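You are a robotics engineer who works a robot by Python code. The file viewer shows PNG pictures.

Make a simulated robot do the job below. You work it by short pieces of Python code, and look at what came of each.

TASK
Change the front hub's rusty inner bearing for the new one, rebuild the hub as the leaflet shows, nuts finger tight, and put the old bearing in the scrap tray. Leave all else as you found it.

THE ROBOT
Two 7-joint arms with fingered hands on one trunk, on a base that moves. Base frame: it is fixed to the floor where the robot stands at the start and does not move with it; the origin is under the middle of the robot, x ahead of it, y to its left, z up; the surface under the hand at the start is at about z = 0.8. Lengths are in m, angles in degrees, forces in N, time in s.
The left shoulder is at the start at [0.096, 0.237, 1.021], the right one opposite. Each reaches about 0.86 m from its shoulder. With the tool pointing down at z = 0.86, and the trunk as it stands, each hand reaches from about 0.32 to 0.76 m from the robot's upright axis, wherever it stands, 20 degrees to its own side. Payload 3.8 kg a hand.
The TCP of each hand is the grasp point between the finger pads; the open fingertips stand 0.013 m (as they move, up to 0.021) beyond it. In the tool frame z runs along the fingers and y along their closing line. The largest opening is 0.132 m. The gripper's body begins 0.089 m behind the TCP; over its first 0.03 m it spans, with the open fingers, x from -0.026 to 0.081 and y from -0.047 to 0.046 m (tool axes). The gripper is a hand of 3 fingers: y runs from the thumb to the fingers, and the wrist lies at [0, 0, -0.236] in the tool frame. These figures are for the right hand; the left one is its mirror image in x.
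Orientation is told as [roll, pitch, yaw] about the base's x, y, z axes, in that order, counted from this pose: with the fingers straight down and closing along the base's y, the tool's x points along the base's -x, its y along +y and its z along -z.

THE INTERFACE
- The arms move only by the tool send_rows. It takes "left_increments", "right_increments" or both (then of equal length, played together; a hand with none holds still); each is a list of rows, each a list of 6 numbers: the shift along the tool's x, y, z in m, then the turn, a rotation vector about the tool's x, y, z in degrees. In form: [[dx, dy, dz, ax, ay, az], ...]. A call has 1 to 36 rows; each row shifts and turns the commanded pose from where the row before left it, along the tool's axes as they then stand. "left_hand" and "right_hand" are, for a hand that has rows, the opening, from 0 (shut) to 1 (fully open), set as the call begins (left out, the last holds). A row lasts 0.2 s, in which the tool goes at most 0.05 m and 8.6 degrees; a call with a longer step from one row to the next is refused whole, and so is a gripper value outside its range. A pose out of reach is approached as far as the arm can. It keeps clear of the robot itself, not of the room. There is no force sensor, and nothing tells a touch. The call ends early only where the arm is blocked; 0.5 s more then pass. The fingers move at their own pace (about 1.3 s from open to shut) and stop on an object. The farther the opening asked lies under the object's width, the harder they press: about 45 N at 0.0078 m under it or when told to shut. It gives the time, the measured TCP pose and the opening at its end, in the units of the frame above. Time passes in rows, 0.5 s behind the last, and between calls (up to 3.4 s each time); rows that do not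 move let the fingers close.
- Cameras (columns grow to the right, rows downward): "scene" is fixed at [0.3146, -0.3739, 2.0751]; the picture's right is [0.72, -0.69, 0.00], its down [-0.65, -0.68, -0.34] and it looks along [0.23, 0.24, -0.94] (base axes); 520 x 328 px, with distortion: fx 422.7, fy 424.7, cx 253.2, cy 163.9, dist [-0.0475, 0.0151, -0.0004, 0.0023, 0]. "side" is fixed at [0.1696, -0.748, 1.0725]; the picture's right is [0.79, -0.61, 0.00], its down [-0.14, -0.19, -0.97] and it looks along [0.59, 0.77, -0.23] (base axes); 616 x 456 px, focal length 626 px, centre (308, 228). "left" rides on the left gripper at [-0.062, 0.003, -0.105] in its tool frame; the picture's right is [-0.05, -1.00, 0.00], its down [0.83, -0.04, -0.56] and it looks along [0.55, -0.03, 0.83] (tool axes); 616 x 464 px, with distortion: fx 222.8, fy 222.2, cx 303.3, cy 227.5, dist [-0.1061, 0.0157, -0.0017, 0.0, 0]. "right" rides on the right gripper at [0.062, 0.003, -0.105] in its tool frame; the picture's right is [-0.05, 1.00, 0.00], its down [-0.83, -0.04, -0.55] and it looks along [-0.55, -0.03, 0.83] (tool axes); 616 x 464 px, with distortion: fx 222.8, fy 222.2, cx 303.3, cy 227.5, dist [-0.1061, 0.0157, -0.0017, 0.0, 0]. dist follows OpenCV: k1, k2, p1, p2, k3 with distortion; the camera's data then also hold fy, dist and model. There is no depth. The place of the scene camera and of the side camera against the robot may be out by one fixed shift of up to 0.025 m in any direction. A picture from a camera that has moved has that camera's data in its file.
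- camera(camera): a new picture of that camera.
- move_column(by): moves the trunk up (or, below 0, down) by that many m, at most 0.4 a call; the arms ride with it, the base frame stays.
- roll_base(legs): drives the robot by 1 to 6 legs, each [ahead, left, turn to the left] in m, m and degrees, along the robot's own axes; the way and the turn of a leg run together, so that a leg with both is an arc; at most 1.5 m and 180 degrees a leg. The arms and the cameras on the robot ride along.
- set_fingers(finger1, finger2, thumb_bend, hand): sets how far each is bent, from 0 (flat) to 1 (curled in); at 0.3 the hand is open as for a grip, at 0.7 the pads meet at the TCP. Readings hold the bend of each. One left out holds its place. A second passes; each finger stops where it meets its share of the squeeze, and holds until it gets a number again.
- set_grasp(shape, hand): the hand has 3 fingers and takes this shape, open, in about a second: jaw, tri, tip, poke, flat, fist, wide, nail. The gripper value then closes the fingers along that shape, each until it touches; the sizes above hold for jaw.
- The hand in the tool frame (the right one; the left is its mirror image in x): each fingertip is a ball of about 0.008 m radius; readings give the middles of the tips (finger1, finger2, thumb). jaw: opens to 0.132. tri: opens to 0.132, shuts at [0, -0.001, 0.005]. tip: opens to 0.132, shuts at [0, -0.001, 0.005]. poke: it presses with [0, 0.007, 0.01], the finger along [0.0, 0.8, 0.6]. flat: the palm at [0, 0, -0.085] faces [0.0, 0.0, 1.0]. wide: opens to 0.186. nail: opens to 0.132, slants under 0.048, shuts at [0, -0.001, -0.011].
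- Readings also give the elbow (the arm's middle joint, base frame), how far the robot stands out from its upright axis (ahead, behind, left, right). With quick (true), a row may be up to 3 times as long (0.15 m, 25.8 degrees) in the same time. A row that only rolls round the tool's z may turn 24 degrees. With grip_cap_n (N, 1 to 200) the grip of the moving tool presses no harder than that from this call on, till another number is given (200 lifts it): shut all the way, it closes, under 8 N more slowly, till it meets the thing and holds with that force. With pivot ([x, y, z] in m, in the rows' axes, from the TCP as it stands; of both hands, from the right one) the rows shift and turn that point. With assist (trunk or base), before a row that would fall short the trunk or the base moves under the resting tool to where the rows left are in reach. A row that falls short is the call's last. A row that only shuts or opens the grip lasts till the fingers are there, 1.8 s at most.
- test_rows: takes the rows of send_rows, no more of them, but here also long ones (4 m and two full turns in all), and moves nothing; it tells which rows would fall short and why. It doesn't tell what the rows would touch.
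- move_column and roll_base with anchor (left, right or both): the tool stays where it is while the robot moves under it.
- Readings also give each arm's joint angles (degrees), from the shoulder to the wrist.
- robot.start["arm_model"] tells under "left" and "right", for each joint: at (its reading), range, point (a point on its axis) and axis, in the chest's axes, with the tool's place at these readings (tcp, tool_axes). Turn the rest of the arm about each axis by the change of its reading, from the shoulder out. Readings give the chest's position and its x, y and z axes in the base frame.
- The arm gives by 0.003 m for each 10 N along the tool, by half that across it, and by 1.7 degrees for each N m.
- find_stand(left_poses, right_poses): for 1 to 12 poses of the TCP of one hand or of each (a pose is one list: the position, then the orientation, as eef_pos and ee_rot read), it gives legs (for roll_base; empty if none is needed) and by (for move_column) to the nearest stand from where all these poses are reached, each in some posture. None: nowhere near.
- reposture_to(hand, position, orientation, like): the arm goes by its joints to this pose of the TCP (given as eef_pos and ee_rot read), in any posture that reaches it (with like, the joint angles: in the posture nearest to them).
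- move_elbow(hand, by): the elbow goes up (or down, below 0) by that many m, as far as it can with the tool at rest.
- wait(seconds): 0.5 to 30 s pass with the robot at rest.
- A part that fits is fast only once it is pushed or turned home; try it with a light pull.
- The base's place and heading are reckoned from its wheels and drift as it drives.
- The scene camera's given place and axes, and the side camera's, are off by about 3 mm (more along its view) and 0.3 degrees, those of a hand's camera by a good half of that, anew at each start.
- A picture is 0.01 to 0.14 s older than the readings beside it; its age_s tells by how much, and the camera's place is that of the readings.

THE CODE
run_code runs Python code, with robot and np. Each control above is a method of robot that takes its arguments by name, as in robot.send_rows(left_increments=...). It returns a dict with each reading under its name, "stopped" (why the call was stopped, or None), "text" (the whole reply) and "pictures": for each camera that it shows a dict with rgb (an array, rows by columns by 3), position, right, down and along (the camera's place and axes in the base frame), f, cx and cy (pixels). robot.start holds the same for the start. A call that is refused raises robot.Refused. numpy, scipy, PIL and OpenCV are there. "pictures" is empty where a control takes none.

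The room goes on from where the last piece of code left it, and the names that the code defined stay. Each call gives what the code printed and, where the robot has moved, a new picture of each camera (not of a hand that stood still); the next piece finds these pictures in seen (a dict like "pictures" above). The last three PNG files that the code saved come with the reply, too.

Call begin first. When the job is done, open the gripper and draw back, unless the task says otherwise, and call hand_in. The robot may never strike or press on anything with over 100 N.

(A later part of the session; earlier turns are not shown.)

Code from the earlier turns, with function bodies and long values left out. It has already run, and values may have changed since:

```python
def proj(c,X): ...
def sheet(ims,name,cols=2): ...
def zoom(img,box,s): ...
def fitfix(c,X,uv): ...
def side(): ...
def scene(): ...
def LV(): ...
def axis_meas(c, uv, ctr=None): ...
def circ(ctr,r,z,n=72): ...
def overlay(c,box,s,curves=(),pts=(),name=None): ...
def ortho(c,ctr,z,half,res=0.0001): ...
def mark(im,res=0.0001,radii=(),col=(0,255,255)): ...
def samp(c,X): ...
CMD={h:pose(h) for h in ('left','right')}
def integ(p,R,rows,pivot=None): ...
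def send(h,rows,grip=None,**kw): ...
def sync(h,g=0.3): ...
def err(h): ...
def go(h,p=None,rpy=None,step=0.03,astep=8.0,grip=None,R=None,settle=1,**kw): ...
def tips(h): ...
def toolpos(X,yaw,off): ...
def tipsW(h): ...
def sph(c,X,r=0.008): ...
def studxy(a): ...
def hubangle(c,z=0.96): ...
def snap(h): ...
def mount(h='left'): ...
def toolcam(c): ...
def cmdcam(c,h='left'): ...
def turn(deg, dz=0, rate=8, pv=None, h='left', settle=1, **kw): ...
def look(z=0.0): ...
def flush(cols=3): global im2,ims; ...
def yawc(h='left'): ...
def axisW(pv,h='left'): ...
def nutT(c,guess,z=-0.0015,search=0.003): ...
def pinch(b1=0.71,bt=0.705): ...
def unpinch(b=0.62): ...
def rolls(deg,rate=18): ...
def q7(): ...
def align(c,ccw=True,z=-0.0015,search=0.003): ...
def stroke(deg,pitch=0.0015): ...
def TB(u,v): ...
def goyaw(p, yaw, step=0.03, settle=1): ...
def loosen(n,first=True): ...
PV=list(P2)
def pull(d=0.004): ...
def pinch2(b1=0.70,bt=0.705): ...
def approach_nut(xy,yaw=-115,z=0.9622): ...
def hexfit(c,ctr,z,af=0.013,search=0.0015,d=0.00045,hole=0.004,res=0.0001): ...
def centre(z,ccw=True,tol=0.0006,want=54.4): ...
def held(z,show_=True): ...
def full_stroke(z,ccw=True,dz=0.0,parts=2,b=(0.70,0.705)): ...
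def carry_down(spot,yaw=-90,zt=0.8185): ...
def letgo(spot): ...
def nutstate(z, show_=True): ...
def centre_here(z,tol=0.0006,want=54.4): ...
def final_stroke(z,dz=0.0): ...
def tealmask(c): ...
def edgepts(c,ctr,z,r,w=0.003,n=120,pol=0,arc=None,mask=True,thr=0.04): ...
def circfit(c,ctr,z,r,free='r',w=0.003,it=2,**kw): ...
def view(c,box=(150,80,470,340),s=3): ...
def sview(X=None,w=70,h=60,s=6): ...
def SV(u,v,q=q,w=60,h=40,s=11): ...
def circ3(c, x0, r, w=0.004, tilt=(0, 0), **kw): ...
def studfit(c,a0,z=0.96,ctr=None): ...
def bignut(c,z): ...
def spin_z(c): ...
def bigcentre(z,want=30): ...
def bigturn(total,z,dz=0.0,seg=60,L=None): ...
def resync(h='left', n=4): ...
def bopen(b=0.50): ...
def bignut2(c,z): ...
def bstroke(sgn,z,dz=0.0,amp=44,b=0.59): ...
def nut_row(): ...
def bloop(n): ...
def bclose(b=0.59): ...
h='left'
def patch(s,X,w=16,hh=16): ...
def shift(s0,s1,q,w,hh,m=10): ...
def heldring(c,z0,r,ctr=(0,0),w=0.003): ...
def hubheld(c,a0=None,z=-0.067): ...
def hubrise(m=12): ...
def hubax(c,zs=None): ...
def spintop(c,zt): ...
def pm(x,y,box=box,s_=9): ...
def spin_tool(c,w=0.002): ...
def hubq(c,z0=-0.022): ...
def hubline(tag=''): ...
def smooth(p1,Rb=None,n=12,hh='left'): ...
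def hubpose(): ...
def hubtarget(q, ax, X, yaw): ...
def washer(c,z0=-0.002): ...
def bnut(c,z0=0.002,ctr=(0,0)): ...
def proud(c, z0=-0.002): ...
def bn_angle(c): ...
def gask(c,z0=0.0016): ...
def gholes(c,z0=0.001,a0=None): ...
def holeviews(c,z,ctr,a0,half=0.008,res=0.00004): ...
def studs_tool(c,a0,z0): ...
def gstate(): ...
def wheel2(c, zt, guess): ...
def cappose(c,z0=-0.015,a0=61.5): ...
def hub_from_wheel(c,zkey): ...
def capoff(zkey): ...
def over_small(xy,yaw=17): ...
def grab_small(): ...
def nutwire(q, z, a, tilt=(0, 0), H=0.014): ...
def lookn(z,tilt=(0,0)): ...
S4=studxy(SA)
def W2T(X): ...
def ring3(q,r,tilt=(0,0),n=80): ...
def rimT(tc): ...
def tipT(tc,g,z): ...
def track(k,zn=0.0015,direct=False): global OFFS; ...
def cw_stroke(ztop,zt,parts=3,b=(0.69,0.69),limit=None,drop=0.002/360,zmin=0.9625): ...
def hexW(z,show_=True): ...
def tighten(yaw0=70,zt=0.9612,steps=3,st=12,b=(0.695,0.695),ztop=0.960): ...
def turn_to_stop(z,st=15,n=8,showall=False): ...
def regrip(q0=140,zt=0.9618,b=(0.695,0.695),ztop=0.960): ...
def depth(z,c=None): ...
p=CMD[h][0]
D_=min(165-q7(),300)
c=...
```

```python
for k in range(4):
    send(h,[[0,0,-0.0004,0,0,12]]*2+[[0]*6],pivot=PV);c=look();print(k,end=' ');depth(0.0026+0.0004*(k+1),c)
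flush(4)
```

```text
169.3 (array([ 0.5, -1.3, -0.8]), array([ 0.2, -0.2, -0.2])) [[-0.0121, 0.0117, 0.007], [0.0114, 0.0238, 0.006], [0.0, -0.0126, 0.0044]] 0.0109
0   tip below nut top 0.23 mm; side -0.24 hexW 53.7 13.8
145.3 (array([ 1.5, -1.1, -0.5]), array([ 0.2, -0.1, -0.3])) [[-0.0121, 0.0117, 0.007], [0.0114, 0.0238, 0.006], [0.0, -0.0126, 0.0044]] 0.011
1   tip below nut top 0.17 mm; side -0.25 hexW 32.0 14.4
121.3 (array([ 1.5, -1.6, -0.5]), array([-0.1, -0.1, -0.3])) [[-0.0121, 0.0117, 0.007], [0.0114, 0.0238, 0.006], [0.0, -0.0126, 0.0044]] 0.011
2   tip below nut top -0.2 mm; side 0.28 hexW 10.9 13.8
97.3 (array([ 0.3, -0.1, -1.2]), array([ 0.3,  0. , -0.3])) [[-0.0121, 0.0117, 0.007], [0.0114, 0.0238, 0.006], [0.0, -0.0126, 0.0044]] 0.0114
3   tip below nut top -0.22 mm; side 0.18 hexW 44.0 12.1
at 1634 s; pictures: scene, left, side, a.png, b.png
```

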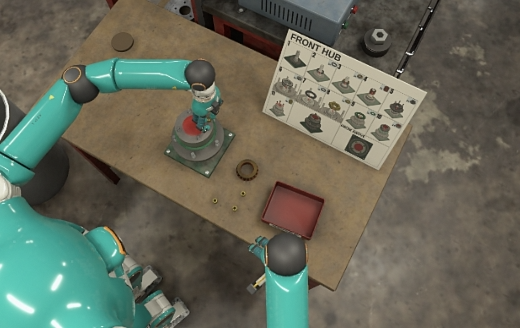

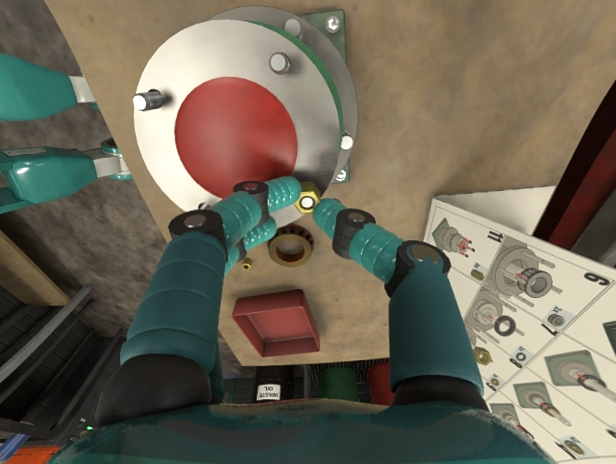

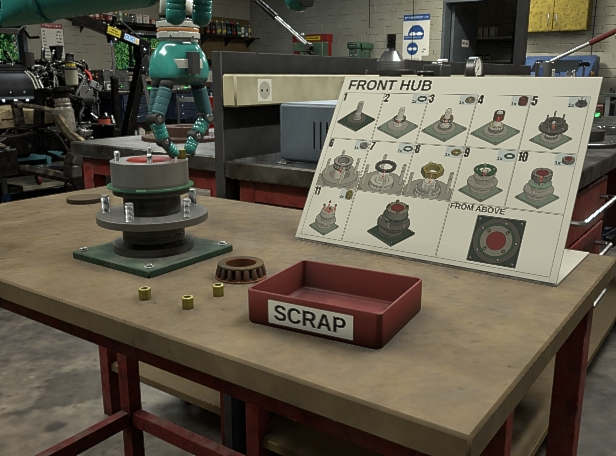

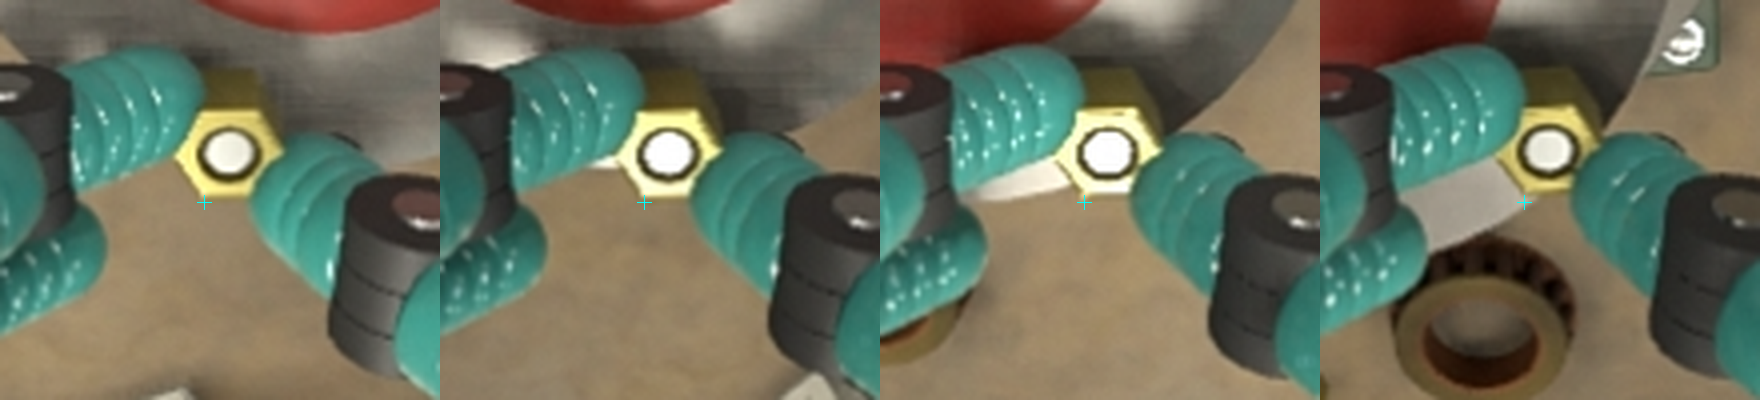

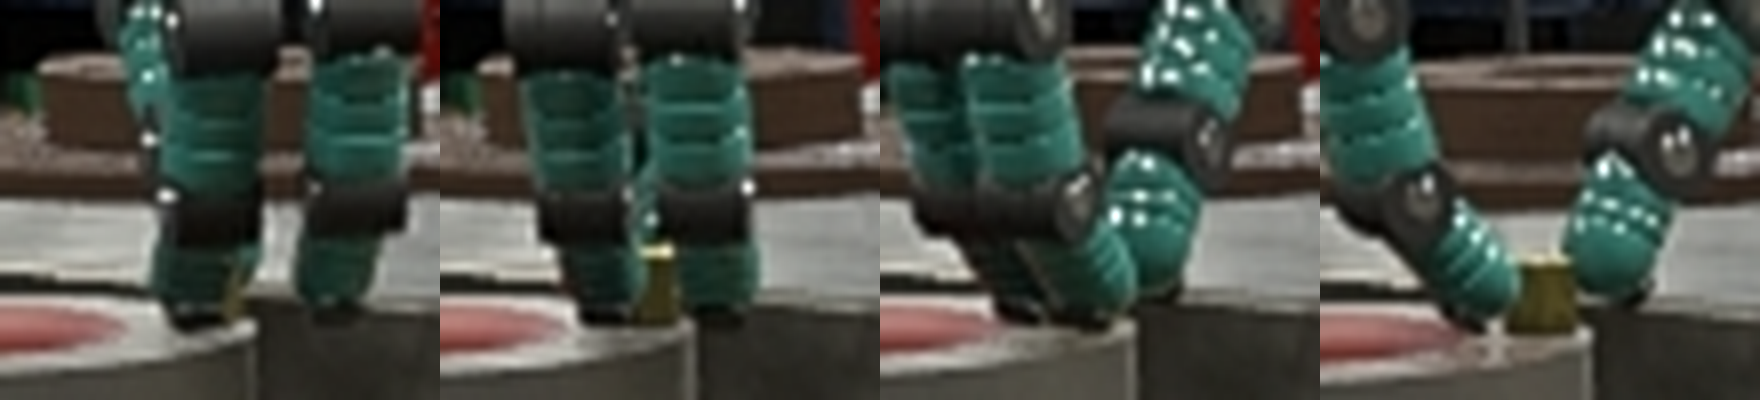

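```python
def ccw_pull(zt=0.9618,ztop=0.960,b=(0.70,0.705),lift0=0.001,lift=0.0012,parts=6):
    p=CMD[h][0];unpinch(0.66)
    if p[2]<0.9645: send(h,[[0,0,p[2]-0.9645,0,0,0]])
    unpinch();p=CMD[h][0]
    send(h,rolls(-140-q7())+[[0]*6],pivot=PV);centre(p[2]-ztop,True)
    send(h,[[0,0,CMD[h][0][2]-zt,0,0,0],[0]*6],pivot=PV);z=zt-ztop;centre_here(z);depth(z)
    pinch2(*b);c=look();depth(z,c)
    send(h,[[0,0,-lift0,0,0,0]],pivot=PV)
    D_=min(165-q7(),300)
    for k in range(parts):
        rw=rolls(D_/parts);send(h,[[0,0,-lift/parts/len(rw),0,0,r[5]] for r in rw]+[[0]*6],pivot=PV);c=look();print(round((k+1)*D_/parts),end=' ');depth(z,c)
ccw_pull()
flush(4)
```

```text
centre [-0.  -0.1] 37.1 11.3 17
  centre [-0.  -0.3] 55.7 10.8 -1
  centre [0.4 0.5] 54.8 11.3 0
  tip below nut top 0.07 mm; side -0.13 hexW 44.7 11.3
-81.0 (array([-0.5,  0.3, -0.3]), array([ 0.4, -0. , -0.2])) [[-0.0116, 0.0091, 0.0062], [0.0114, 0.0238, 0.006], [-0.0002, -0.0101, 0.0021]] 0.0072
  tip below nut top 0.28 mm; side 0.11 hexW 40.8 8.2
-33.0 (array([ 1. , -0.7,  1. ]), array([ 0.2, -0.1, -0.1])) [[-0.0116, 0.0091, 0.0076], [0.0114, 0.0238, 0.006], [-0.0002, -0.0088, 0.005]] 0.0067
48   tip below nut top 0.21 mm; side -0.02 hexW 22.9 9.6
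15.1 (array([ 1.1, -0.7,  0.6]), array([ 0.2, -0. ,  0.1])) [[-0.012, 0.0079, 0.0077], [0.0114, 0.0238, 0.006], [0.0, -0.0116, 0.0033]] 0.0069
96   tip below nut top 0.18 mm; side 0.18 hexW 13.7 9.6
63.1 (array([ 0.5, -0.1,  0.4]), array([ 0.2,  0.2, -0.3])) [[-0.012, 0.0079, 0.0077], [0.0114, 0.0238, 0.006], [-0.0006, -0.0088, 0.0032]] 0.0068
144   tip below nut top 0.55 mm; side 0.13 hexW 56.1 9.1
111.1 (array([-0.3, -0.3,  0.3]), array([ 0.3, -0.1, -0. ])) [[-0.012, 0.0079, 0.0077], [0.0114, 0.0238, 0.006], [-0.0006, -0.0088, 0.0032]] 0.0068
192   tip below nut top 0.1 mm; side 0.13 hexW 45.8 10.2
159.2 (array([ 0.4, -0.7,  1.3]), array([ 0. ,  0.1, -0.2])) [[-0.012, 0.0079, 0.0077], [0.0114, 0.0238, 0.006], [-0.0006, -0.0088, 0.0032]] 0.0068
240   tip below nut top 0.43 mm; side 0.3 hexW 33.3 10.2
-152.8 (array([ 0.5, -1.1,  0.8]), array([ 0.2,  0.1, -0.1])) [[-0.012, 0.0079, 0.0077], [0.0114, 0.0238, 0.006], [-0.0006, -0.0088, 0.0032]] 0.0068
288   tip below nut top 0.82 mm; side 0.25 hexW 18.5 7.3
at 1650 s; pictures: scene, left, side, a.png, b.png
```

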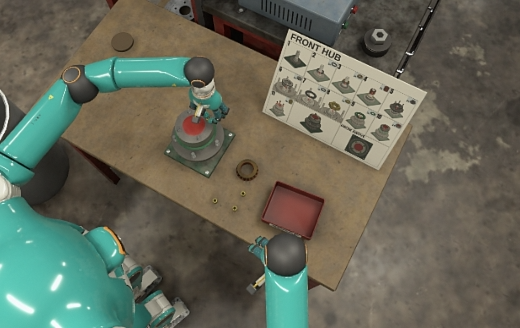

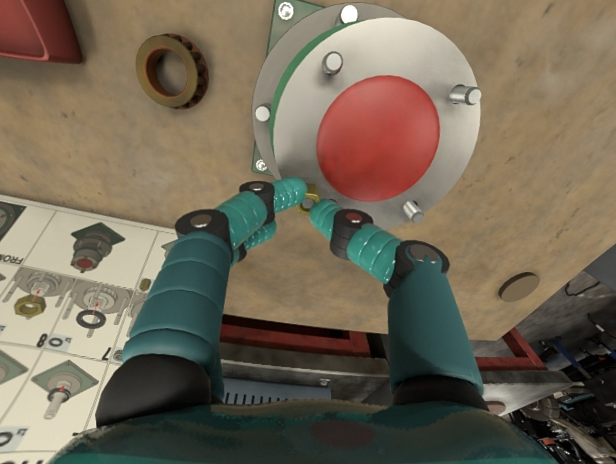

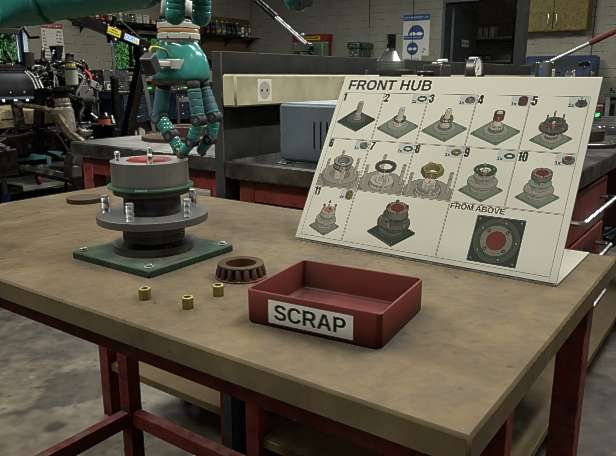

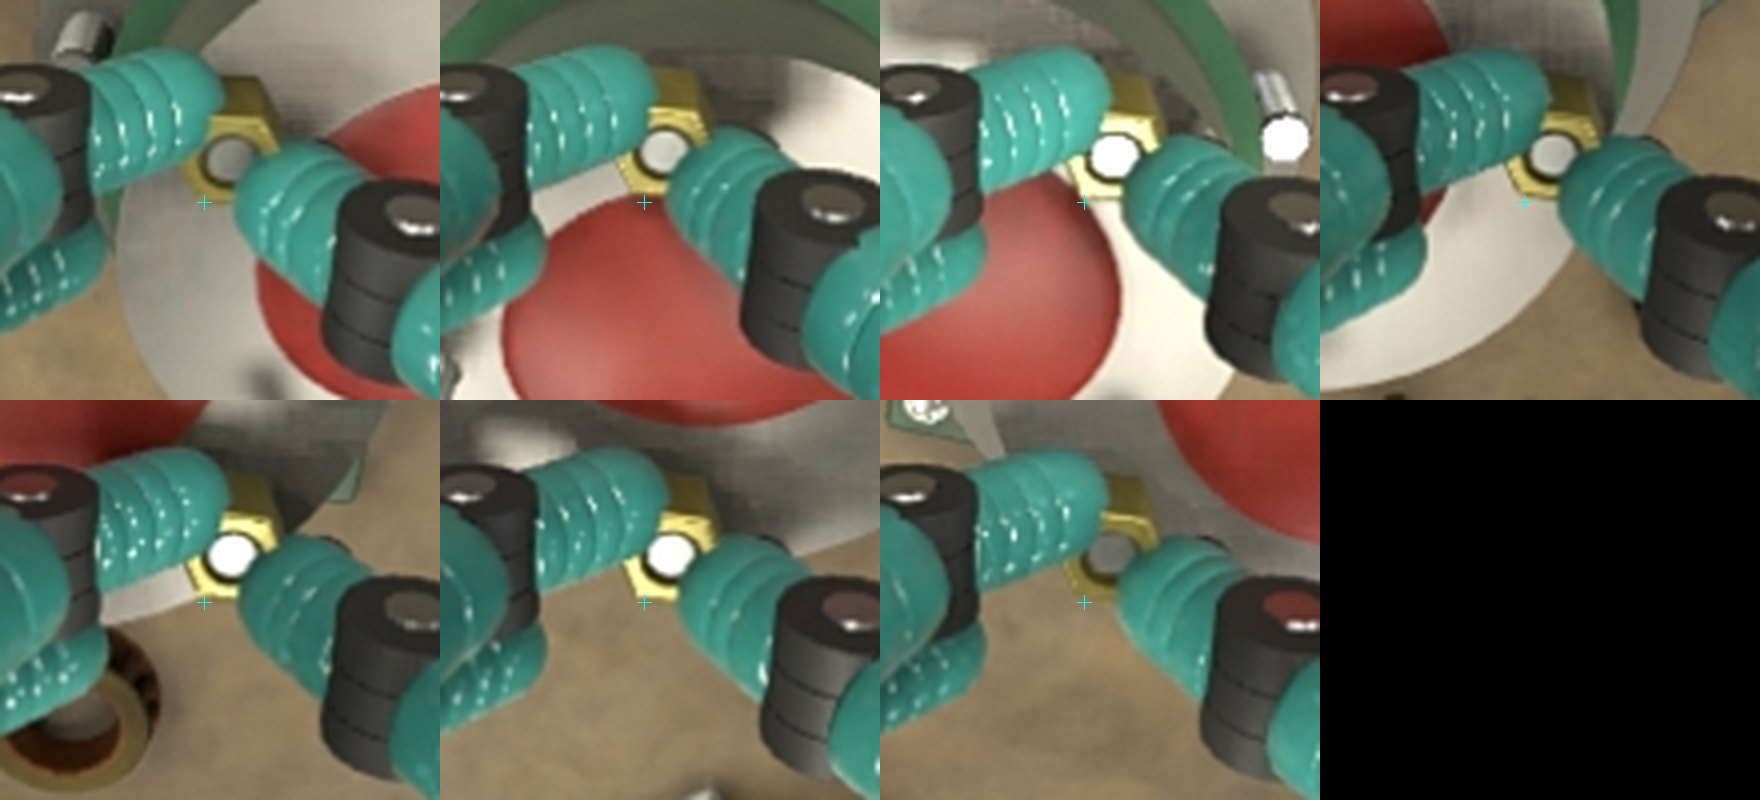

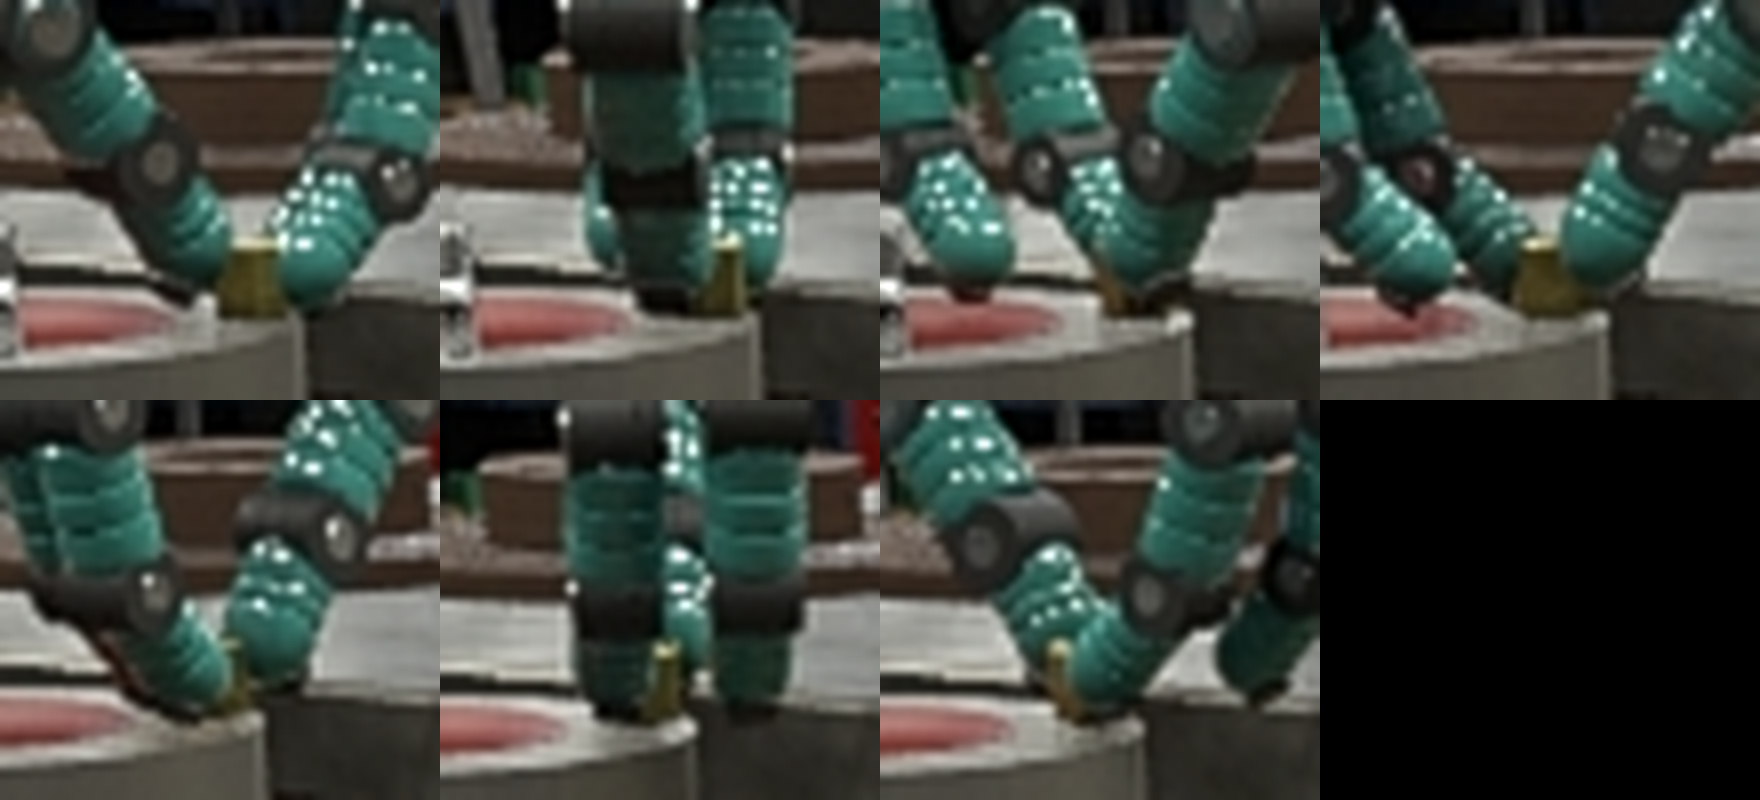

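```python
def ccw_light(zt,ztop,b=(0.69,0.69),lift=0.001,parts=3):
    p=CMD[h][0];unpinch(0.66)
    if p[2]<0.9645: send(h,[[0,0,p[2]-0.9645,0,0,0]])
    unpinch();p=CMD[h][0];send(h,[[0]*6]);print('open, end yaw',end='');depth(p[2]-ztop,look())
    send(h,rolls(-140-q7())+[[0]*6],pivot=PV);centre(p[2]-ztop,True)
    send(h,[[0,0,CMD[h][0][2]-zt,0,0,0],[0]*6],pivot=PV);z=zt-ztop;centre_here(z);print('open, start yaw',end='');depth(z,look())
    pinch2(*b);depth(z)
    D_=min(165-q7(),300)
    for k in range(parts):
        rw=rolls(D_/parts);send(h,[[0,0,-lift/parts/len(rw),0,0,r[5]] for r in rw]+[[0]*6],pivot=PV);c=look();print(round((k+1)*D_/parts),end=' ');depth(z,c)
ccw_light(0.9626,0.9606)
unpinch(0.66);unpinch();depth(0.002,look())
flush(3)
```

```text
open, end yaw-152.8 (array([ 0.6, -0.7,  0.2]), array([ 0.2,  0. , -0.2])) [[-0.0123, 0.022, 0.0062], [0.0114, 0.0238, 0.006], [-0.0007, -0.0228, 0.0036]] 0.0303
  tip below nut top 0.61 mm; side 0.13 hexW 23.1 9.9
  centre [0.8 0.8] 0.1 12.0 -6
  centre [ 0.1 -0.3] 55.1 12.2 -1
  centre [ 0.3 -0.3] 55.1 11.9 -1
open, start yaw-102.3 (array([ 0.8, -0.8,  1. ]), array([-0.1, -0.1,  0.2])) [[-0.0123, 0.022, 0.0062], [0.0114, 0.0238, 0.006], [-0.0007, -0.0228, 0.0036]] 0.0303
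  tip below nut top 0.75 mm; side 0.12 hexW 22.3 11.9
  tip below nut top 0.73 mm; side 0.04 hexW 21.1 10.5
-2.3 (array([ 0.6, -2.1,  1.6]), array([-0.1,  0.1,  0.3])) [[-0.013, 0.0106, 0.0059], [0.0114, 0.0238, 0.006], [0.0007, -0.014, 0.0041]] 0.0113
100   tip below nut top 0.45 mm; side 0.27 hexW 58.6 13.8
97.7 (array([ 0. , -0.9,  0.5]), array([ 0.1,  0.1, -0.2])) [[-0.0122, 0.0124, 0.0062], [0.0114, 0.0238, 0.006], [0.001, -0.0123, 0.0051]] 0.0117
200   tip below nut top 0.96 mm; side 0.02 hexW 36.0 13.1
-162.3 (array([-0.2, -0.9,  1.9]), array([-0.,  0., -0.])) [[-0.0126, 0.0111, 0.0072], [0.0114, 0.0238, 0.006], [0.001, -0.0123, 0.0051]] 0.0109
300   tip below nut top 1.39 mm; side 0.17 hexW 14.6 9.7
-162.3 (array([ 0.7, -0.4,  0.5]), array([ 0.1,  0. , -0.1])) [[-0.0124, 0.0209, 0.0055], [0.0114, 0.0238, 0.006], [0.0006, -0.0219, 0.0052]] 0.0302
  tip below nut top 1.5 mm; side 0.15 hexW 16.3 10.2
at 1668 s; pictures: scene, left, side, a.png, b.png
```

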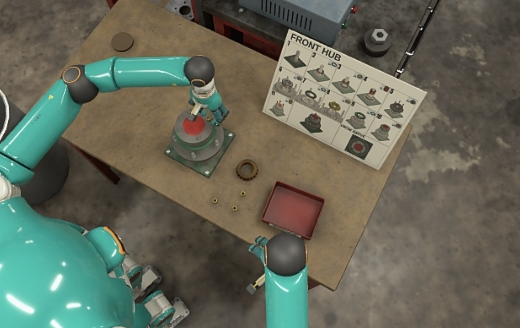

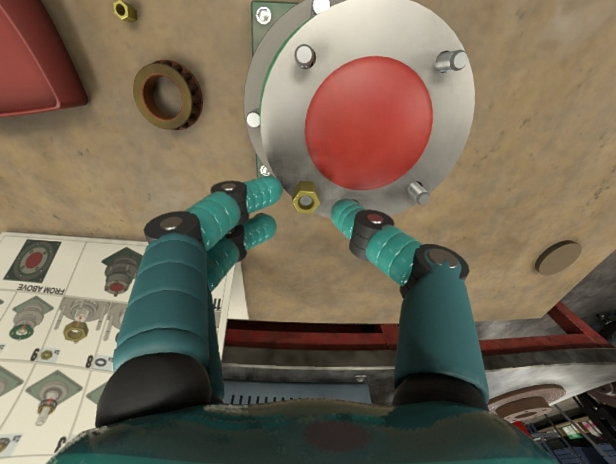

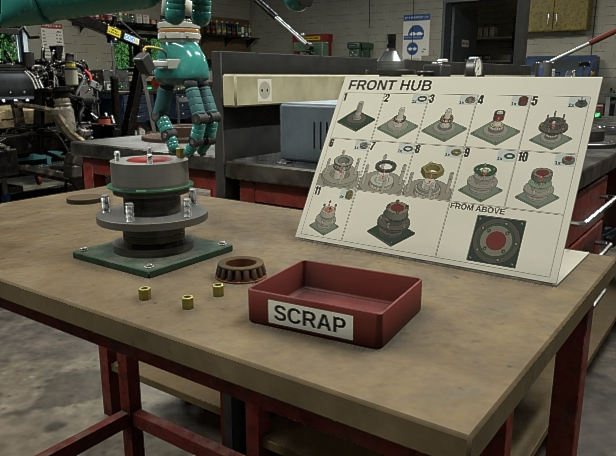

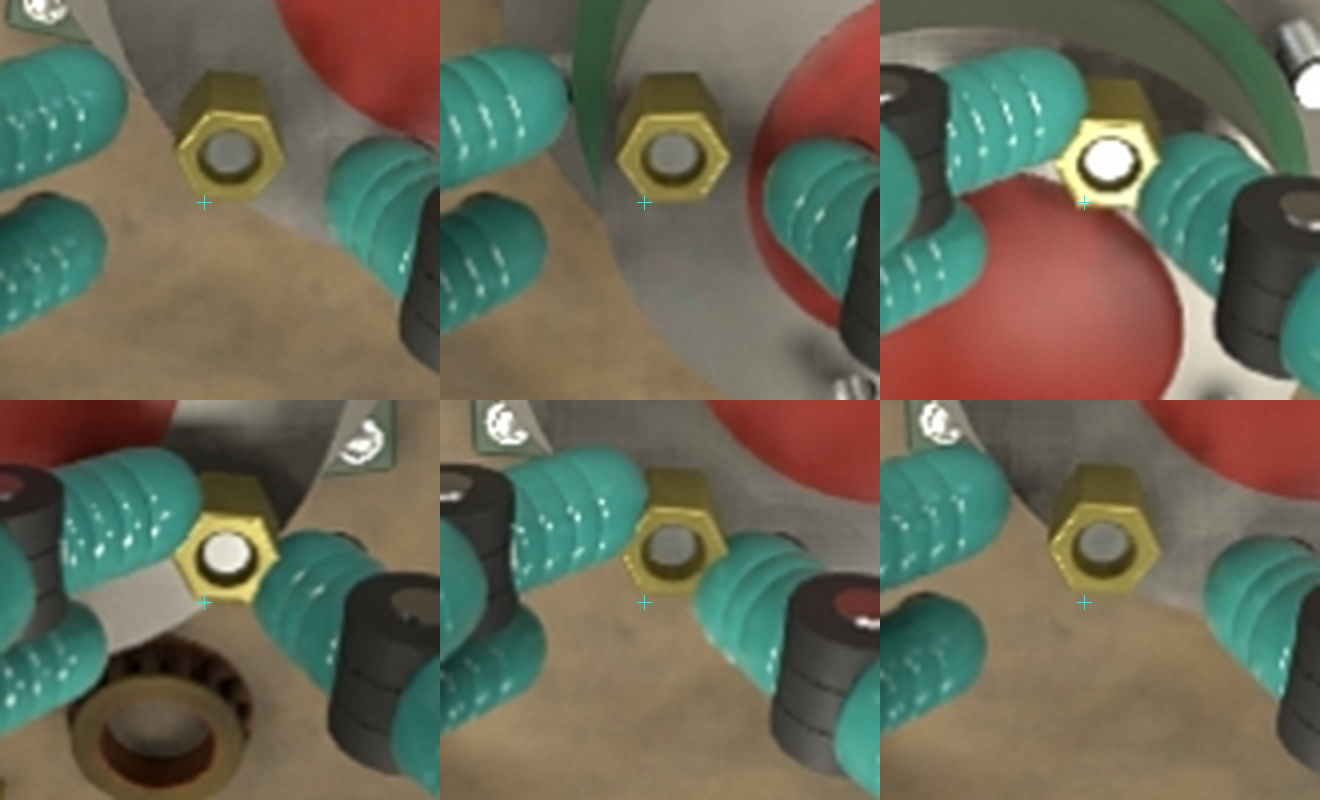

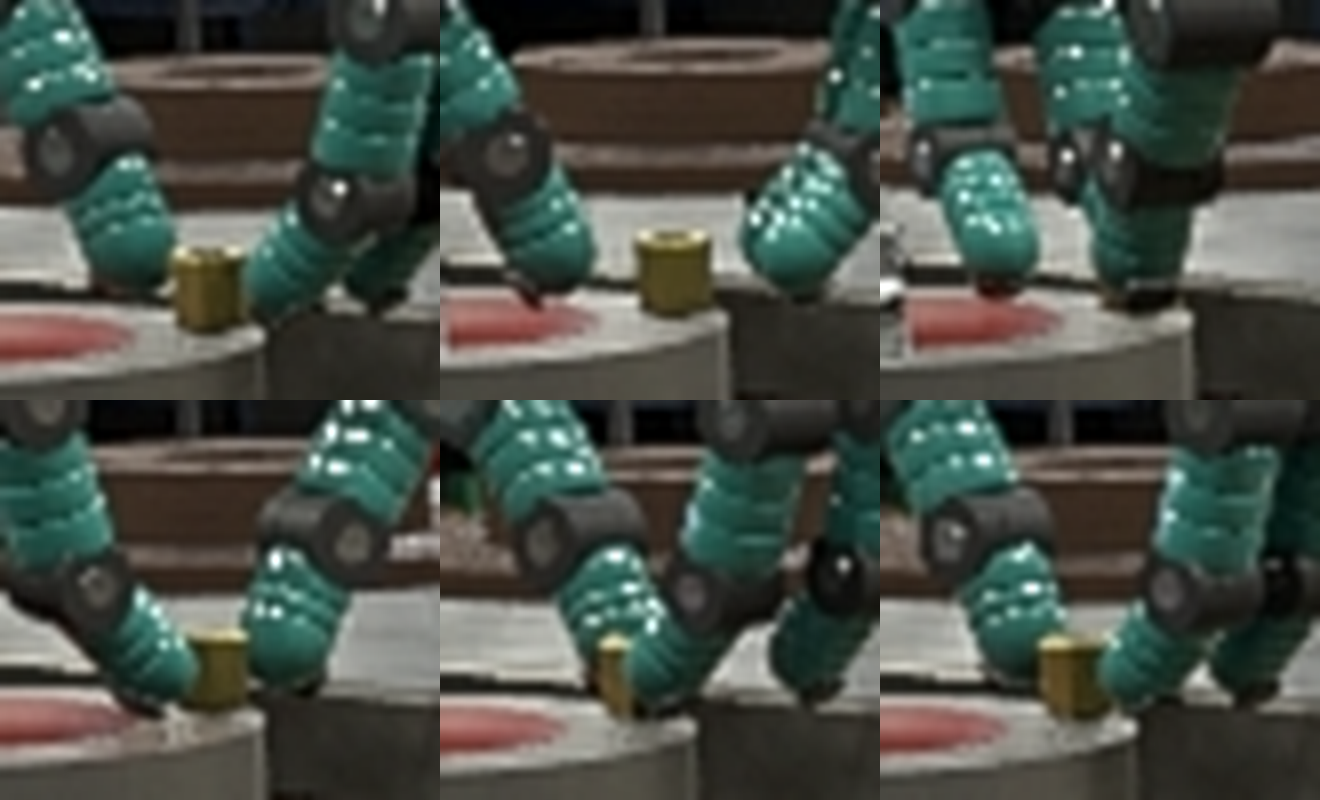

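```python
S_START=robot.start['pictures']['side']
def nutcrop(sd_,xy,s=14): 
    q=proj(sd_,np.r_[S4[0] if xy is None else xy,0.953])[0].round().astype(int);return zoom(sd_['rgb'],(q[0]-14,q[1]-12,q[0]+14,q[1]+12),s)
side0=side();S0c=dict(side0);S0c['rgb']=S_START['rgb']
crops=[nutcrop(S0c,None)]
def cw_fast(zt,ztop,b=(0.69,0.69),parts=3,dz=0.0,endq=-150):
    p=CMD[h][0];unpinch(0.66)
    if p[2]<0.9640: send(h,[[0,0,p[2]-0.9640,0,0,0]])
    unpinch();p=CMD[h][0]
    send(h,rolls(140-q7())+[[0]*6],pivot=PV)
    if not centre(p[2]-ztop,False): return None
    send(h,[[0,0,CMD[h][0][2]-zt,0,0,0],[0]*6],pivot=PV);z=zt-ztop;centre_here(z);a0=hexW(z,False);y0=yawc()
    pinch2(*b)
    if not held(z,False): return None
    D_=endq-q7();tot=0
    for k in range(parts):
        rw=rolls(D_/parts);send(h,[[0,0,dz/parts/len(rw),0,0,r[5]] for r in rw]+[[0]*6],pivot=PV)
        a=hexW(z,False);d=-D_/parts+((a0-a+D_/parts+45)%60-45);tot+=d;a0=a
        if abs(d+D_/parts)>20: print('  slipping');break
    unpinch(0.66);send(h,[[0,0,-0.0015,0,0,0],[0]*6]);unpinch();a=hexW(z+0.0015,False);tot+=(a0-a+30)%60-30
    depth(z+0.0015);print('stroke',round(tot),'of',round(-D_));return tot
TH=700
for k in range(2):
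    t_=cw_fast(0.9630-0.0004*k,0.9612-0.0008*k,parts=4)
    if t_ is None: break
    TH+=t_;print('TH',TH);crops.append(nutcrop(side(),None))
sheet(crops,'c.png',4)
```

```text
centre [-1.2  1.1] 47.3 11.3 7
  centre [ 1.4 -0.5] 54.8 10.6 0
  centre [-0.7 -0.6] 54.1 11.1 0
  hexW 17.1 tool 53.7 e [0.7 0. ] 10.9 sp 0.0439
  held [0.7 0.4] 55.5 10.1 spacing 0.0224 True
  hexW 9.3 tool 47.2 e [ 1.1 -0.4] 13.9 sp 0.0237
  hexW 0.8 tool 41.4 e [0.3 0. ] 12.6 sp 0.0225
  hexW 38.6 tool 49.2 e [-0.5  0.4] 12.2 sp 0.0228
  hexW 25.6 tool 47.9 e [-1.7 -0.2] 10.8 sp 0.0236
  hexW 24.7 tool 48.8 e [-1.7  0.1] 12.0 sp 0.0432
  tip below nut top 0.92 mm; side -0.0 hexW 25.0 11.9
stroke 292 of 297
TH 992.3999999999993
  centre [-0.2  1.4] 38.4 12.2 16
  centre [ 0.9 -0.6] 53.7 10.5 1
  centre [-0.4  0.3] 54.4 10.3 0
  hexW 25.3 tool 53.9 e [-0.3  0.3] 10.3 sp 0.0431
  held [-0.1  0.4] 54.7 8.9 spacing 0.0205 True
  hexW 11.0 tool 51.8 e [-0.4  0.4] 13.9 sp 0.0243
  hexW 58.7 tool 47.7 e [0.5 0.4] 13.0 sp 0.0229
  hexW 38.3 tool 51.7 e [-0.1 -0.4] 13.3 sp 0.0237
  hexW 21.4 tool 52.2 e [-0.8 -0.6] 10.6 sp 0.0249
  hexW 21.5 tool 52.1 e [-0.8 -0.5] 12.0 sp 0.0433
  tip below nut top 0.09 mm; side 0.06 hexW 21.6 12.1
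stroke 304 of 306
TH 1296.1999999999987
at 1703 s; pictures: scene, left, side, c.png
```

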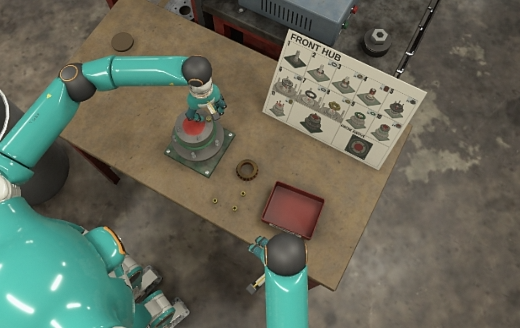

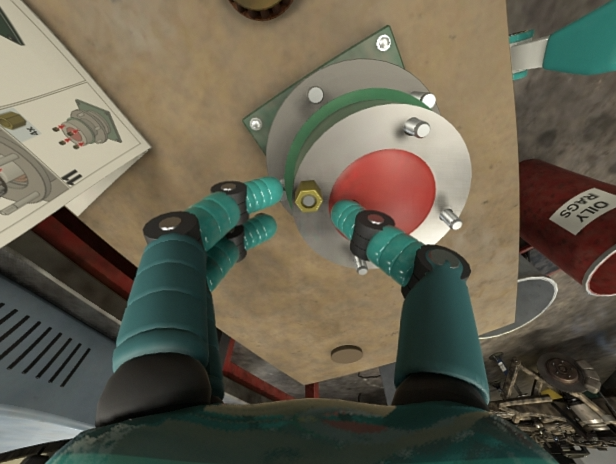

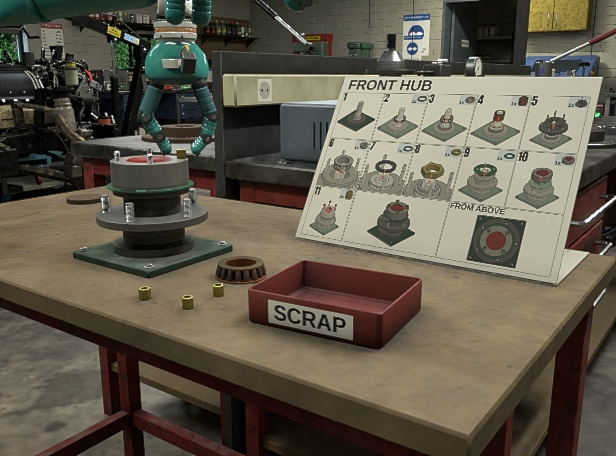

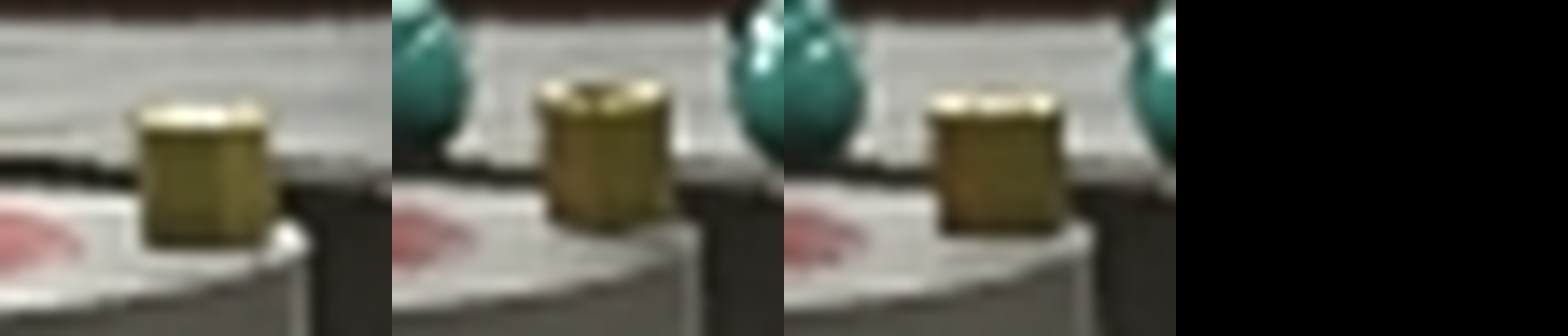

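```python
t_=cw_fast(0.9620,0.9598,parts=8);TH+=t_;print('TH',TH);crops.append(nutcrop(side(),None))
sheet(crops,'c.png',4)
```

```text
centre [-0.4  0.2] 41.5 12.0 13
  centre [ 0.5 -0.4] 53.6 10.5 1
  centre [ 0.5 -0.2] 54.8 10.6 0
  hexW 21.0 tool 54.9 e [ 0.5 -0.2] 10.6 sp 0.0444
  held [0.5 1. ] 56.2 9.1 spacing 0.0221 True
  hexW 47.7 tool 50.4 e [0.  0.3] 13.9 sp 0.0234
  hexW 13.3 tool 47.0 e [0.1 0.5] 13.7 sp 0.0236
  hexW 32.0 tool 50.5 e [0.2 0.6] 11.8 sp 0.0239
  hexW 55.4 tool 49.3 e [0.  0.3] 14.1 sp 0.0254
  hexW 27.8 tool 39.1 e [ 0.6 -0.5] 13.3 sp 0.0236
  hexW 24.0 tool 5.1 e [-0.6  0.6] 12.8 sp 0.0233
  slipping
  hexW 21.7 tool 7.4 e [-0.6  0.1] 13.3 sp 0.0423
  tip below nut top -0.24 mm; side 0.13 hexW 21.6 13.3
stroke 179 of 302
TH 1475.499999999999
at 1722 s; pictures: scene, left, side, c.png
```

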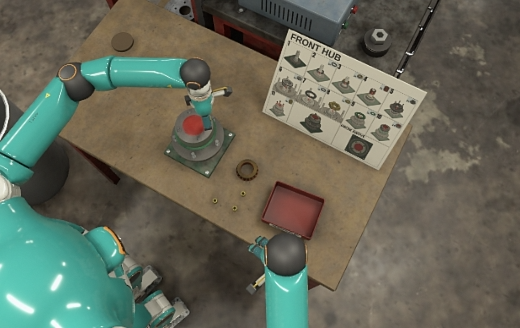

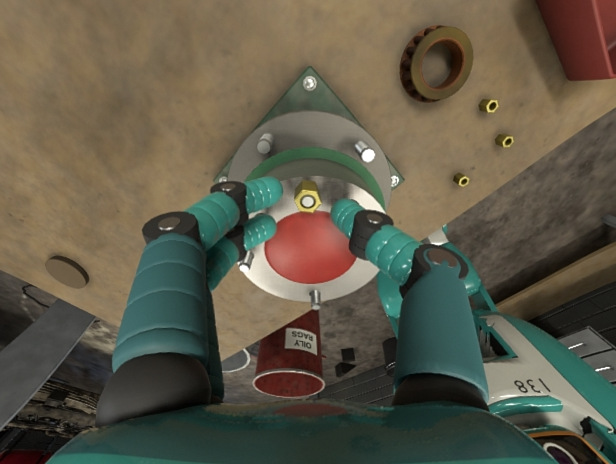

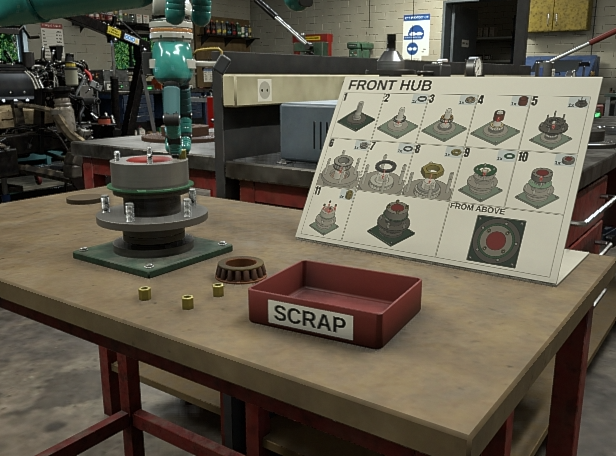

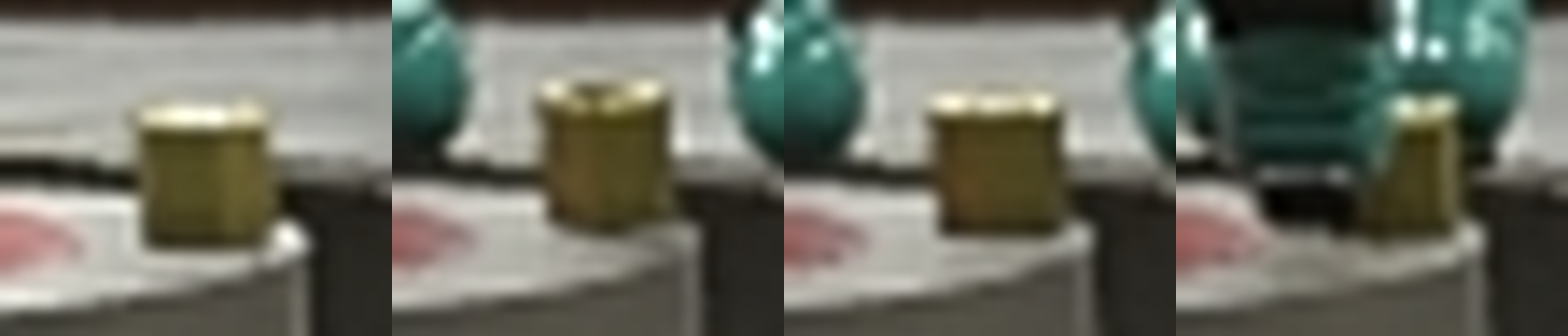

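```python
def confirm(q0=100,zt=0.9615,b=(0.695,0.695),n=3,st=12,ztop=0.9595):
    if not regrip(q0=q0,zt=zt,b=b,ztop=ztop): print('no grip');return None
    z=zt-ztop;a0=hexW(z,False);A=[a0]
    for k in range(n):
        send(h,rolls(-st)+[[0]*6],pivot=PV);A.append(hexW(z,k==n-1))
    return A
A=confirm()
send(h,[[0,0,-0.002,0,0,0]]*4+[[0]*6]);unpinch();send(h,[[0,0,0.004,0,0,0],[0]*6]);hexW(CMD[h][0][2]-0.9595);depth(CMD[h][0][2]-0.9595)
crops.append(nutcrop(side(),None));sheet([crops[0],crops[-1]],'c.png',4);flush(3)
```

```text
centre [-0.1 -0.3] 54.2 14.1 0
  centre [-0.1 -0.3] 55.0 14.8 -1
  hexW 26.2 tool 55.2 e [-0.1 -0.3] 14.9 sp 0.0432
141.4 (array([ 1.2, -0.9,  1.1]), array([-0.1, -0.1, -0.2])) [[-0.0122, 0.011, 0.0059], [0.0114, 0.0238, 0.006], [-0.0002, -0.0111, 0.0035]] 0.0101
  held [-0.1  0.4] 55.8 13.3 spacing 0.0221 True
  hexW 26.0 tool 55.4 e [-0.1  0.4] 13.3 sp 0.0221
  hexW 20.8 tool 48.6 e [-0.2  0.7] 13.4 sp 0.0221
  hexW 9.1 tool 48.3 e [0.1 0.7] 13.3 sp 0.0221
105.4 (array([-1.4,  0.4,  1.3]), array([ 0.1,  0. , -0. ])) [[-0.0122, 0.011, 0.0059], [0.0114, 0.0238, 0.006], [-0.0003, -0.0134, 0.0052]] 0.0117
  hexW 59.0 tool 46.4 e [ 0.1 -0.4] 14.4 sp 0.0244
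105.4 (array([ 0.3, -0.3,  1.8]), array([ 0.1,  0. , -0. ])) [[-0.0122, 0.0211, 0.005], [0.0114, 0.0238, 0.006], [0.0001, -0.0219, 0.0036]] 0.0303
  hexW 58.2 tool 47.2 e [-0.5  0.6] 14.3 sp 0.043
  tip below nut top 0.17 mm; side -0.13 hexW 58.2 14.3
at 1735 s; pictures: scene, left, side, c.png, a.png, b.png
```

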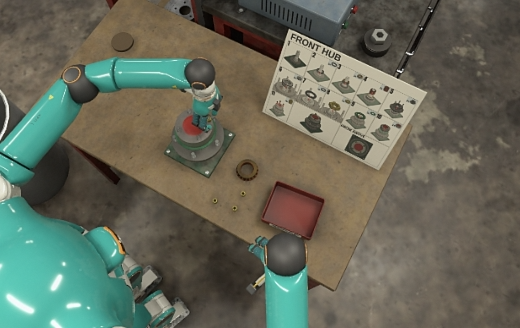

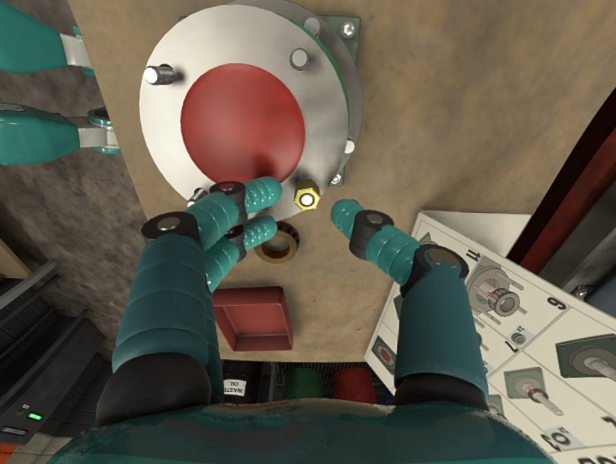

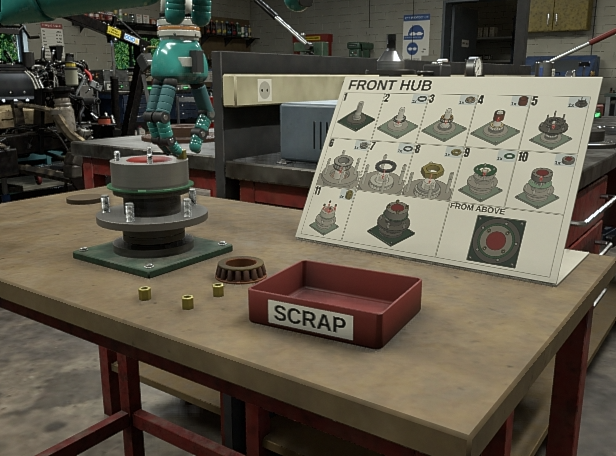

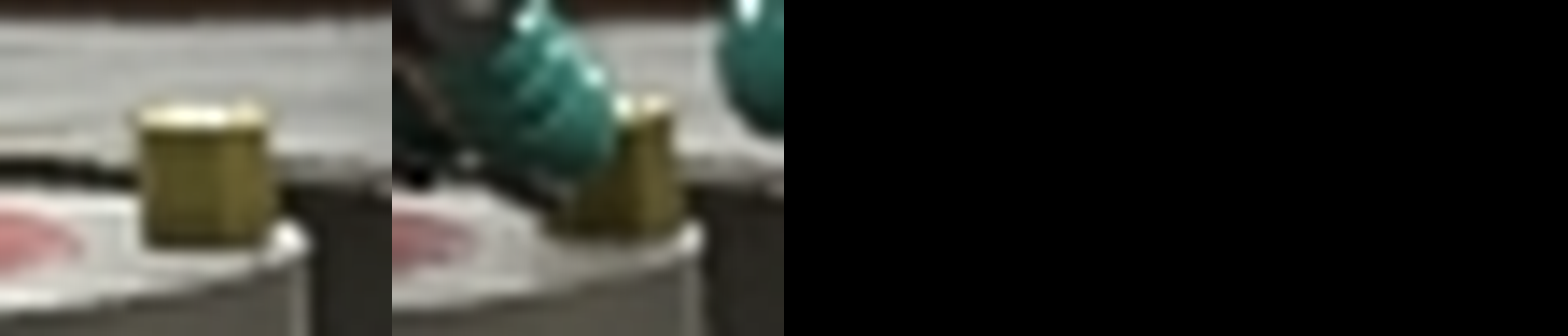

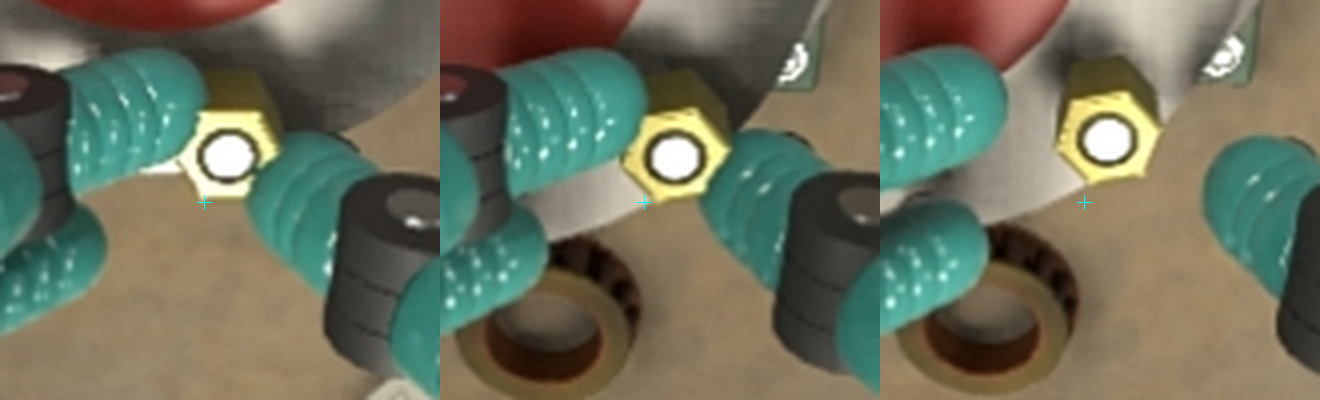

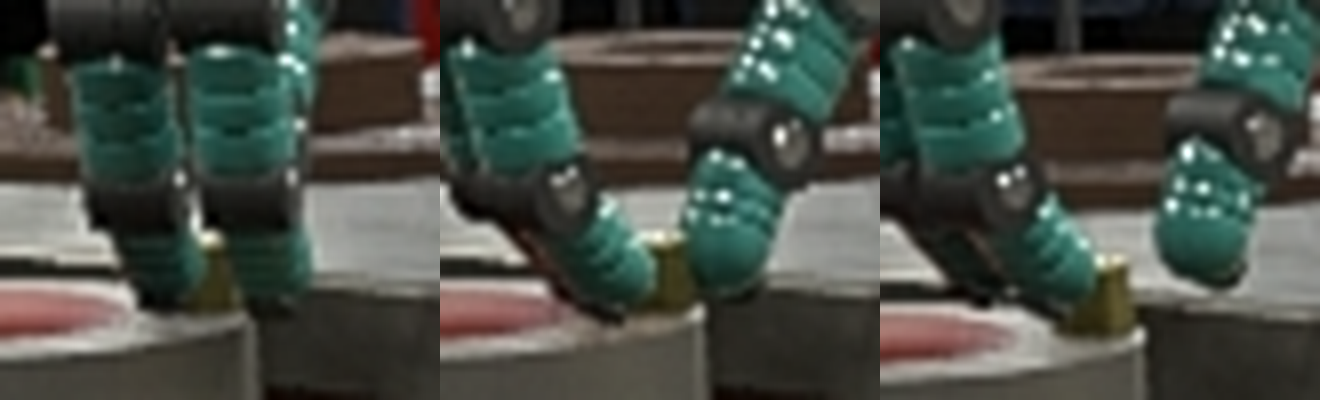

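```python
TH+=24
if regrip(ztop=0.9593,zt=0.9612):
    n=int((yawc()-35)//20);t_,lag=turn_to_stop(0.0019,st=20,n=n);TH+=t_;print(TH)
flush(4)
```

```text
centre [-0.1  0.2] 2.8 11.7 -8
  centre [0.7 0.1] 53.8 12.8 1
  centre [-0.5 -0.3] 53.7 12.4 1
  hexW 59.7 tool 54.0 e [-0.5 -0.3] 12.4 sp 0.043
173.7 (array([0.4, 0.9, 1. ]), array([ 0.3,  0.2, -0.2])) [[-0.0126, 0.0105, 0.006], [0.0114, 0.0238, 0.006], [0.0, -0.0115, 0.0033]] 0.0102
  held [-0.   0.8] 54.9 11.7 spacing 0.022 True
  hexW 59.2 tool 54.5 e [-0.   0.8] 11.6 sp 0.022
  hexW 52.5 tool 41.2 e [0.  1.1] 14.6 sp 0.024
   moved 6.7 total 6.7 lag 13.3
133.7 (array([ 1.6, -0.7,  0.7]), array([-0. ,  0. , -0.3])) [[-0.0117, 0.0135, 0.0069], [0.0114, 0.0238, 0.006], [-0.0002, -0.0115, 0.0028]] 0.0112
  hexW 54.2 tool 19.5 e [-1.8  0.6] 13.8 sp 0.025
   moved -1.7 total 5.0 lag 35.0
1504.4999999999995
at 1744 s; pictures: scene, left, side, a.png, b.png
```

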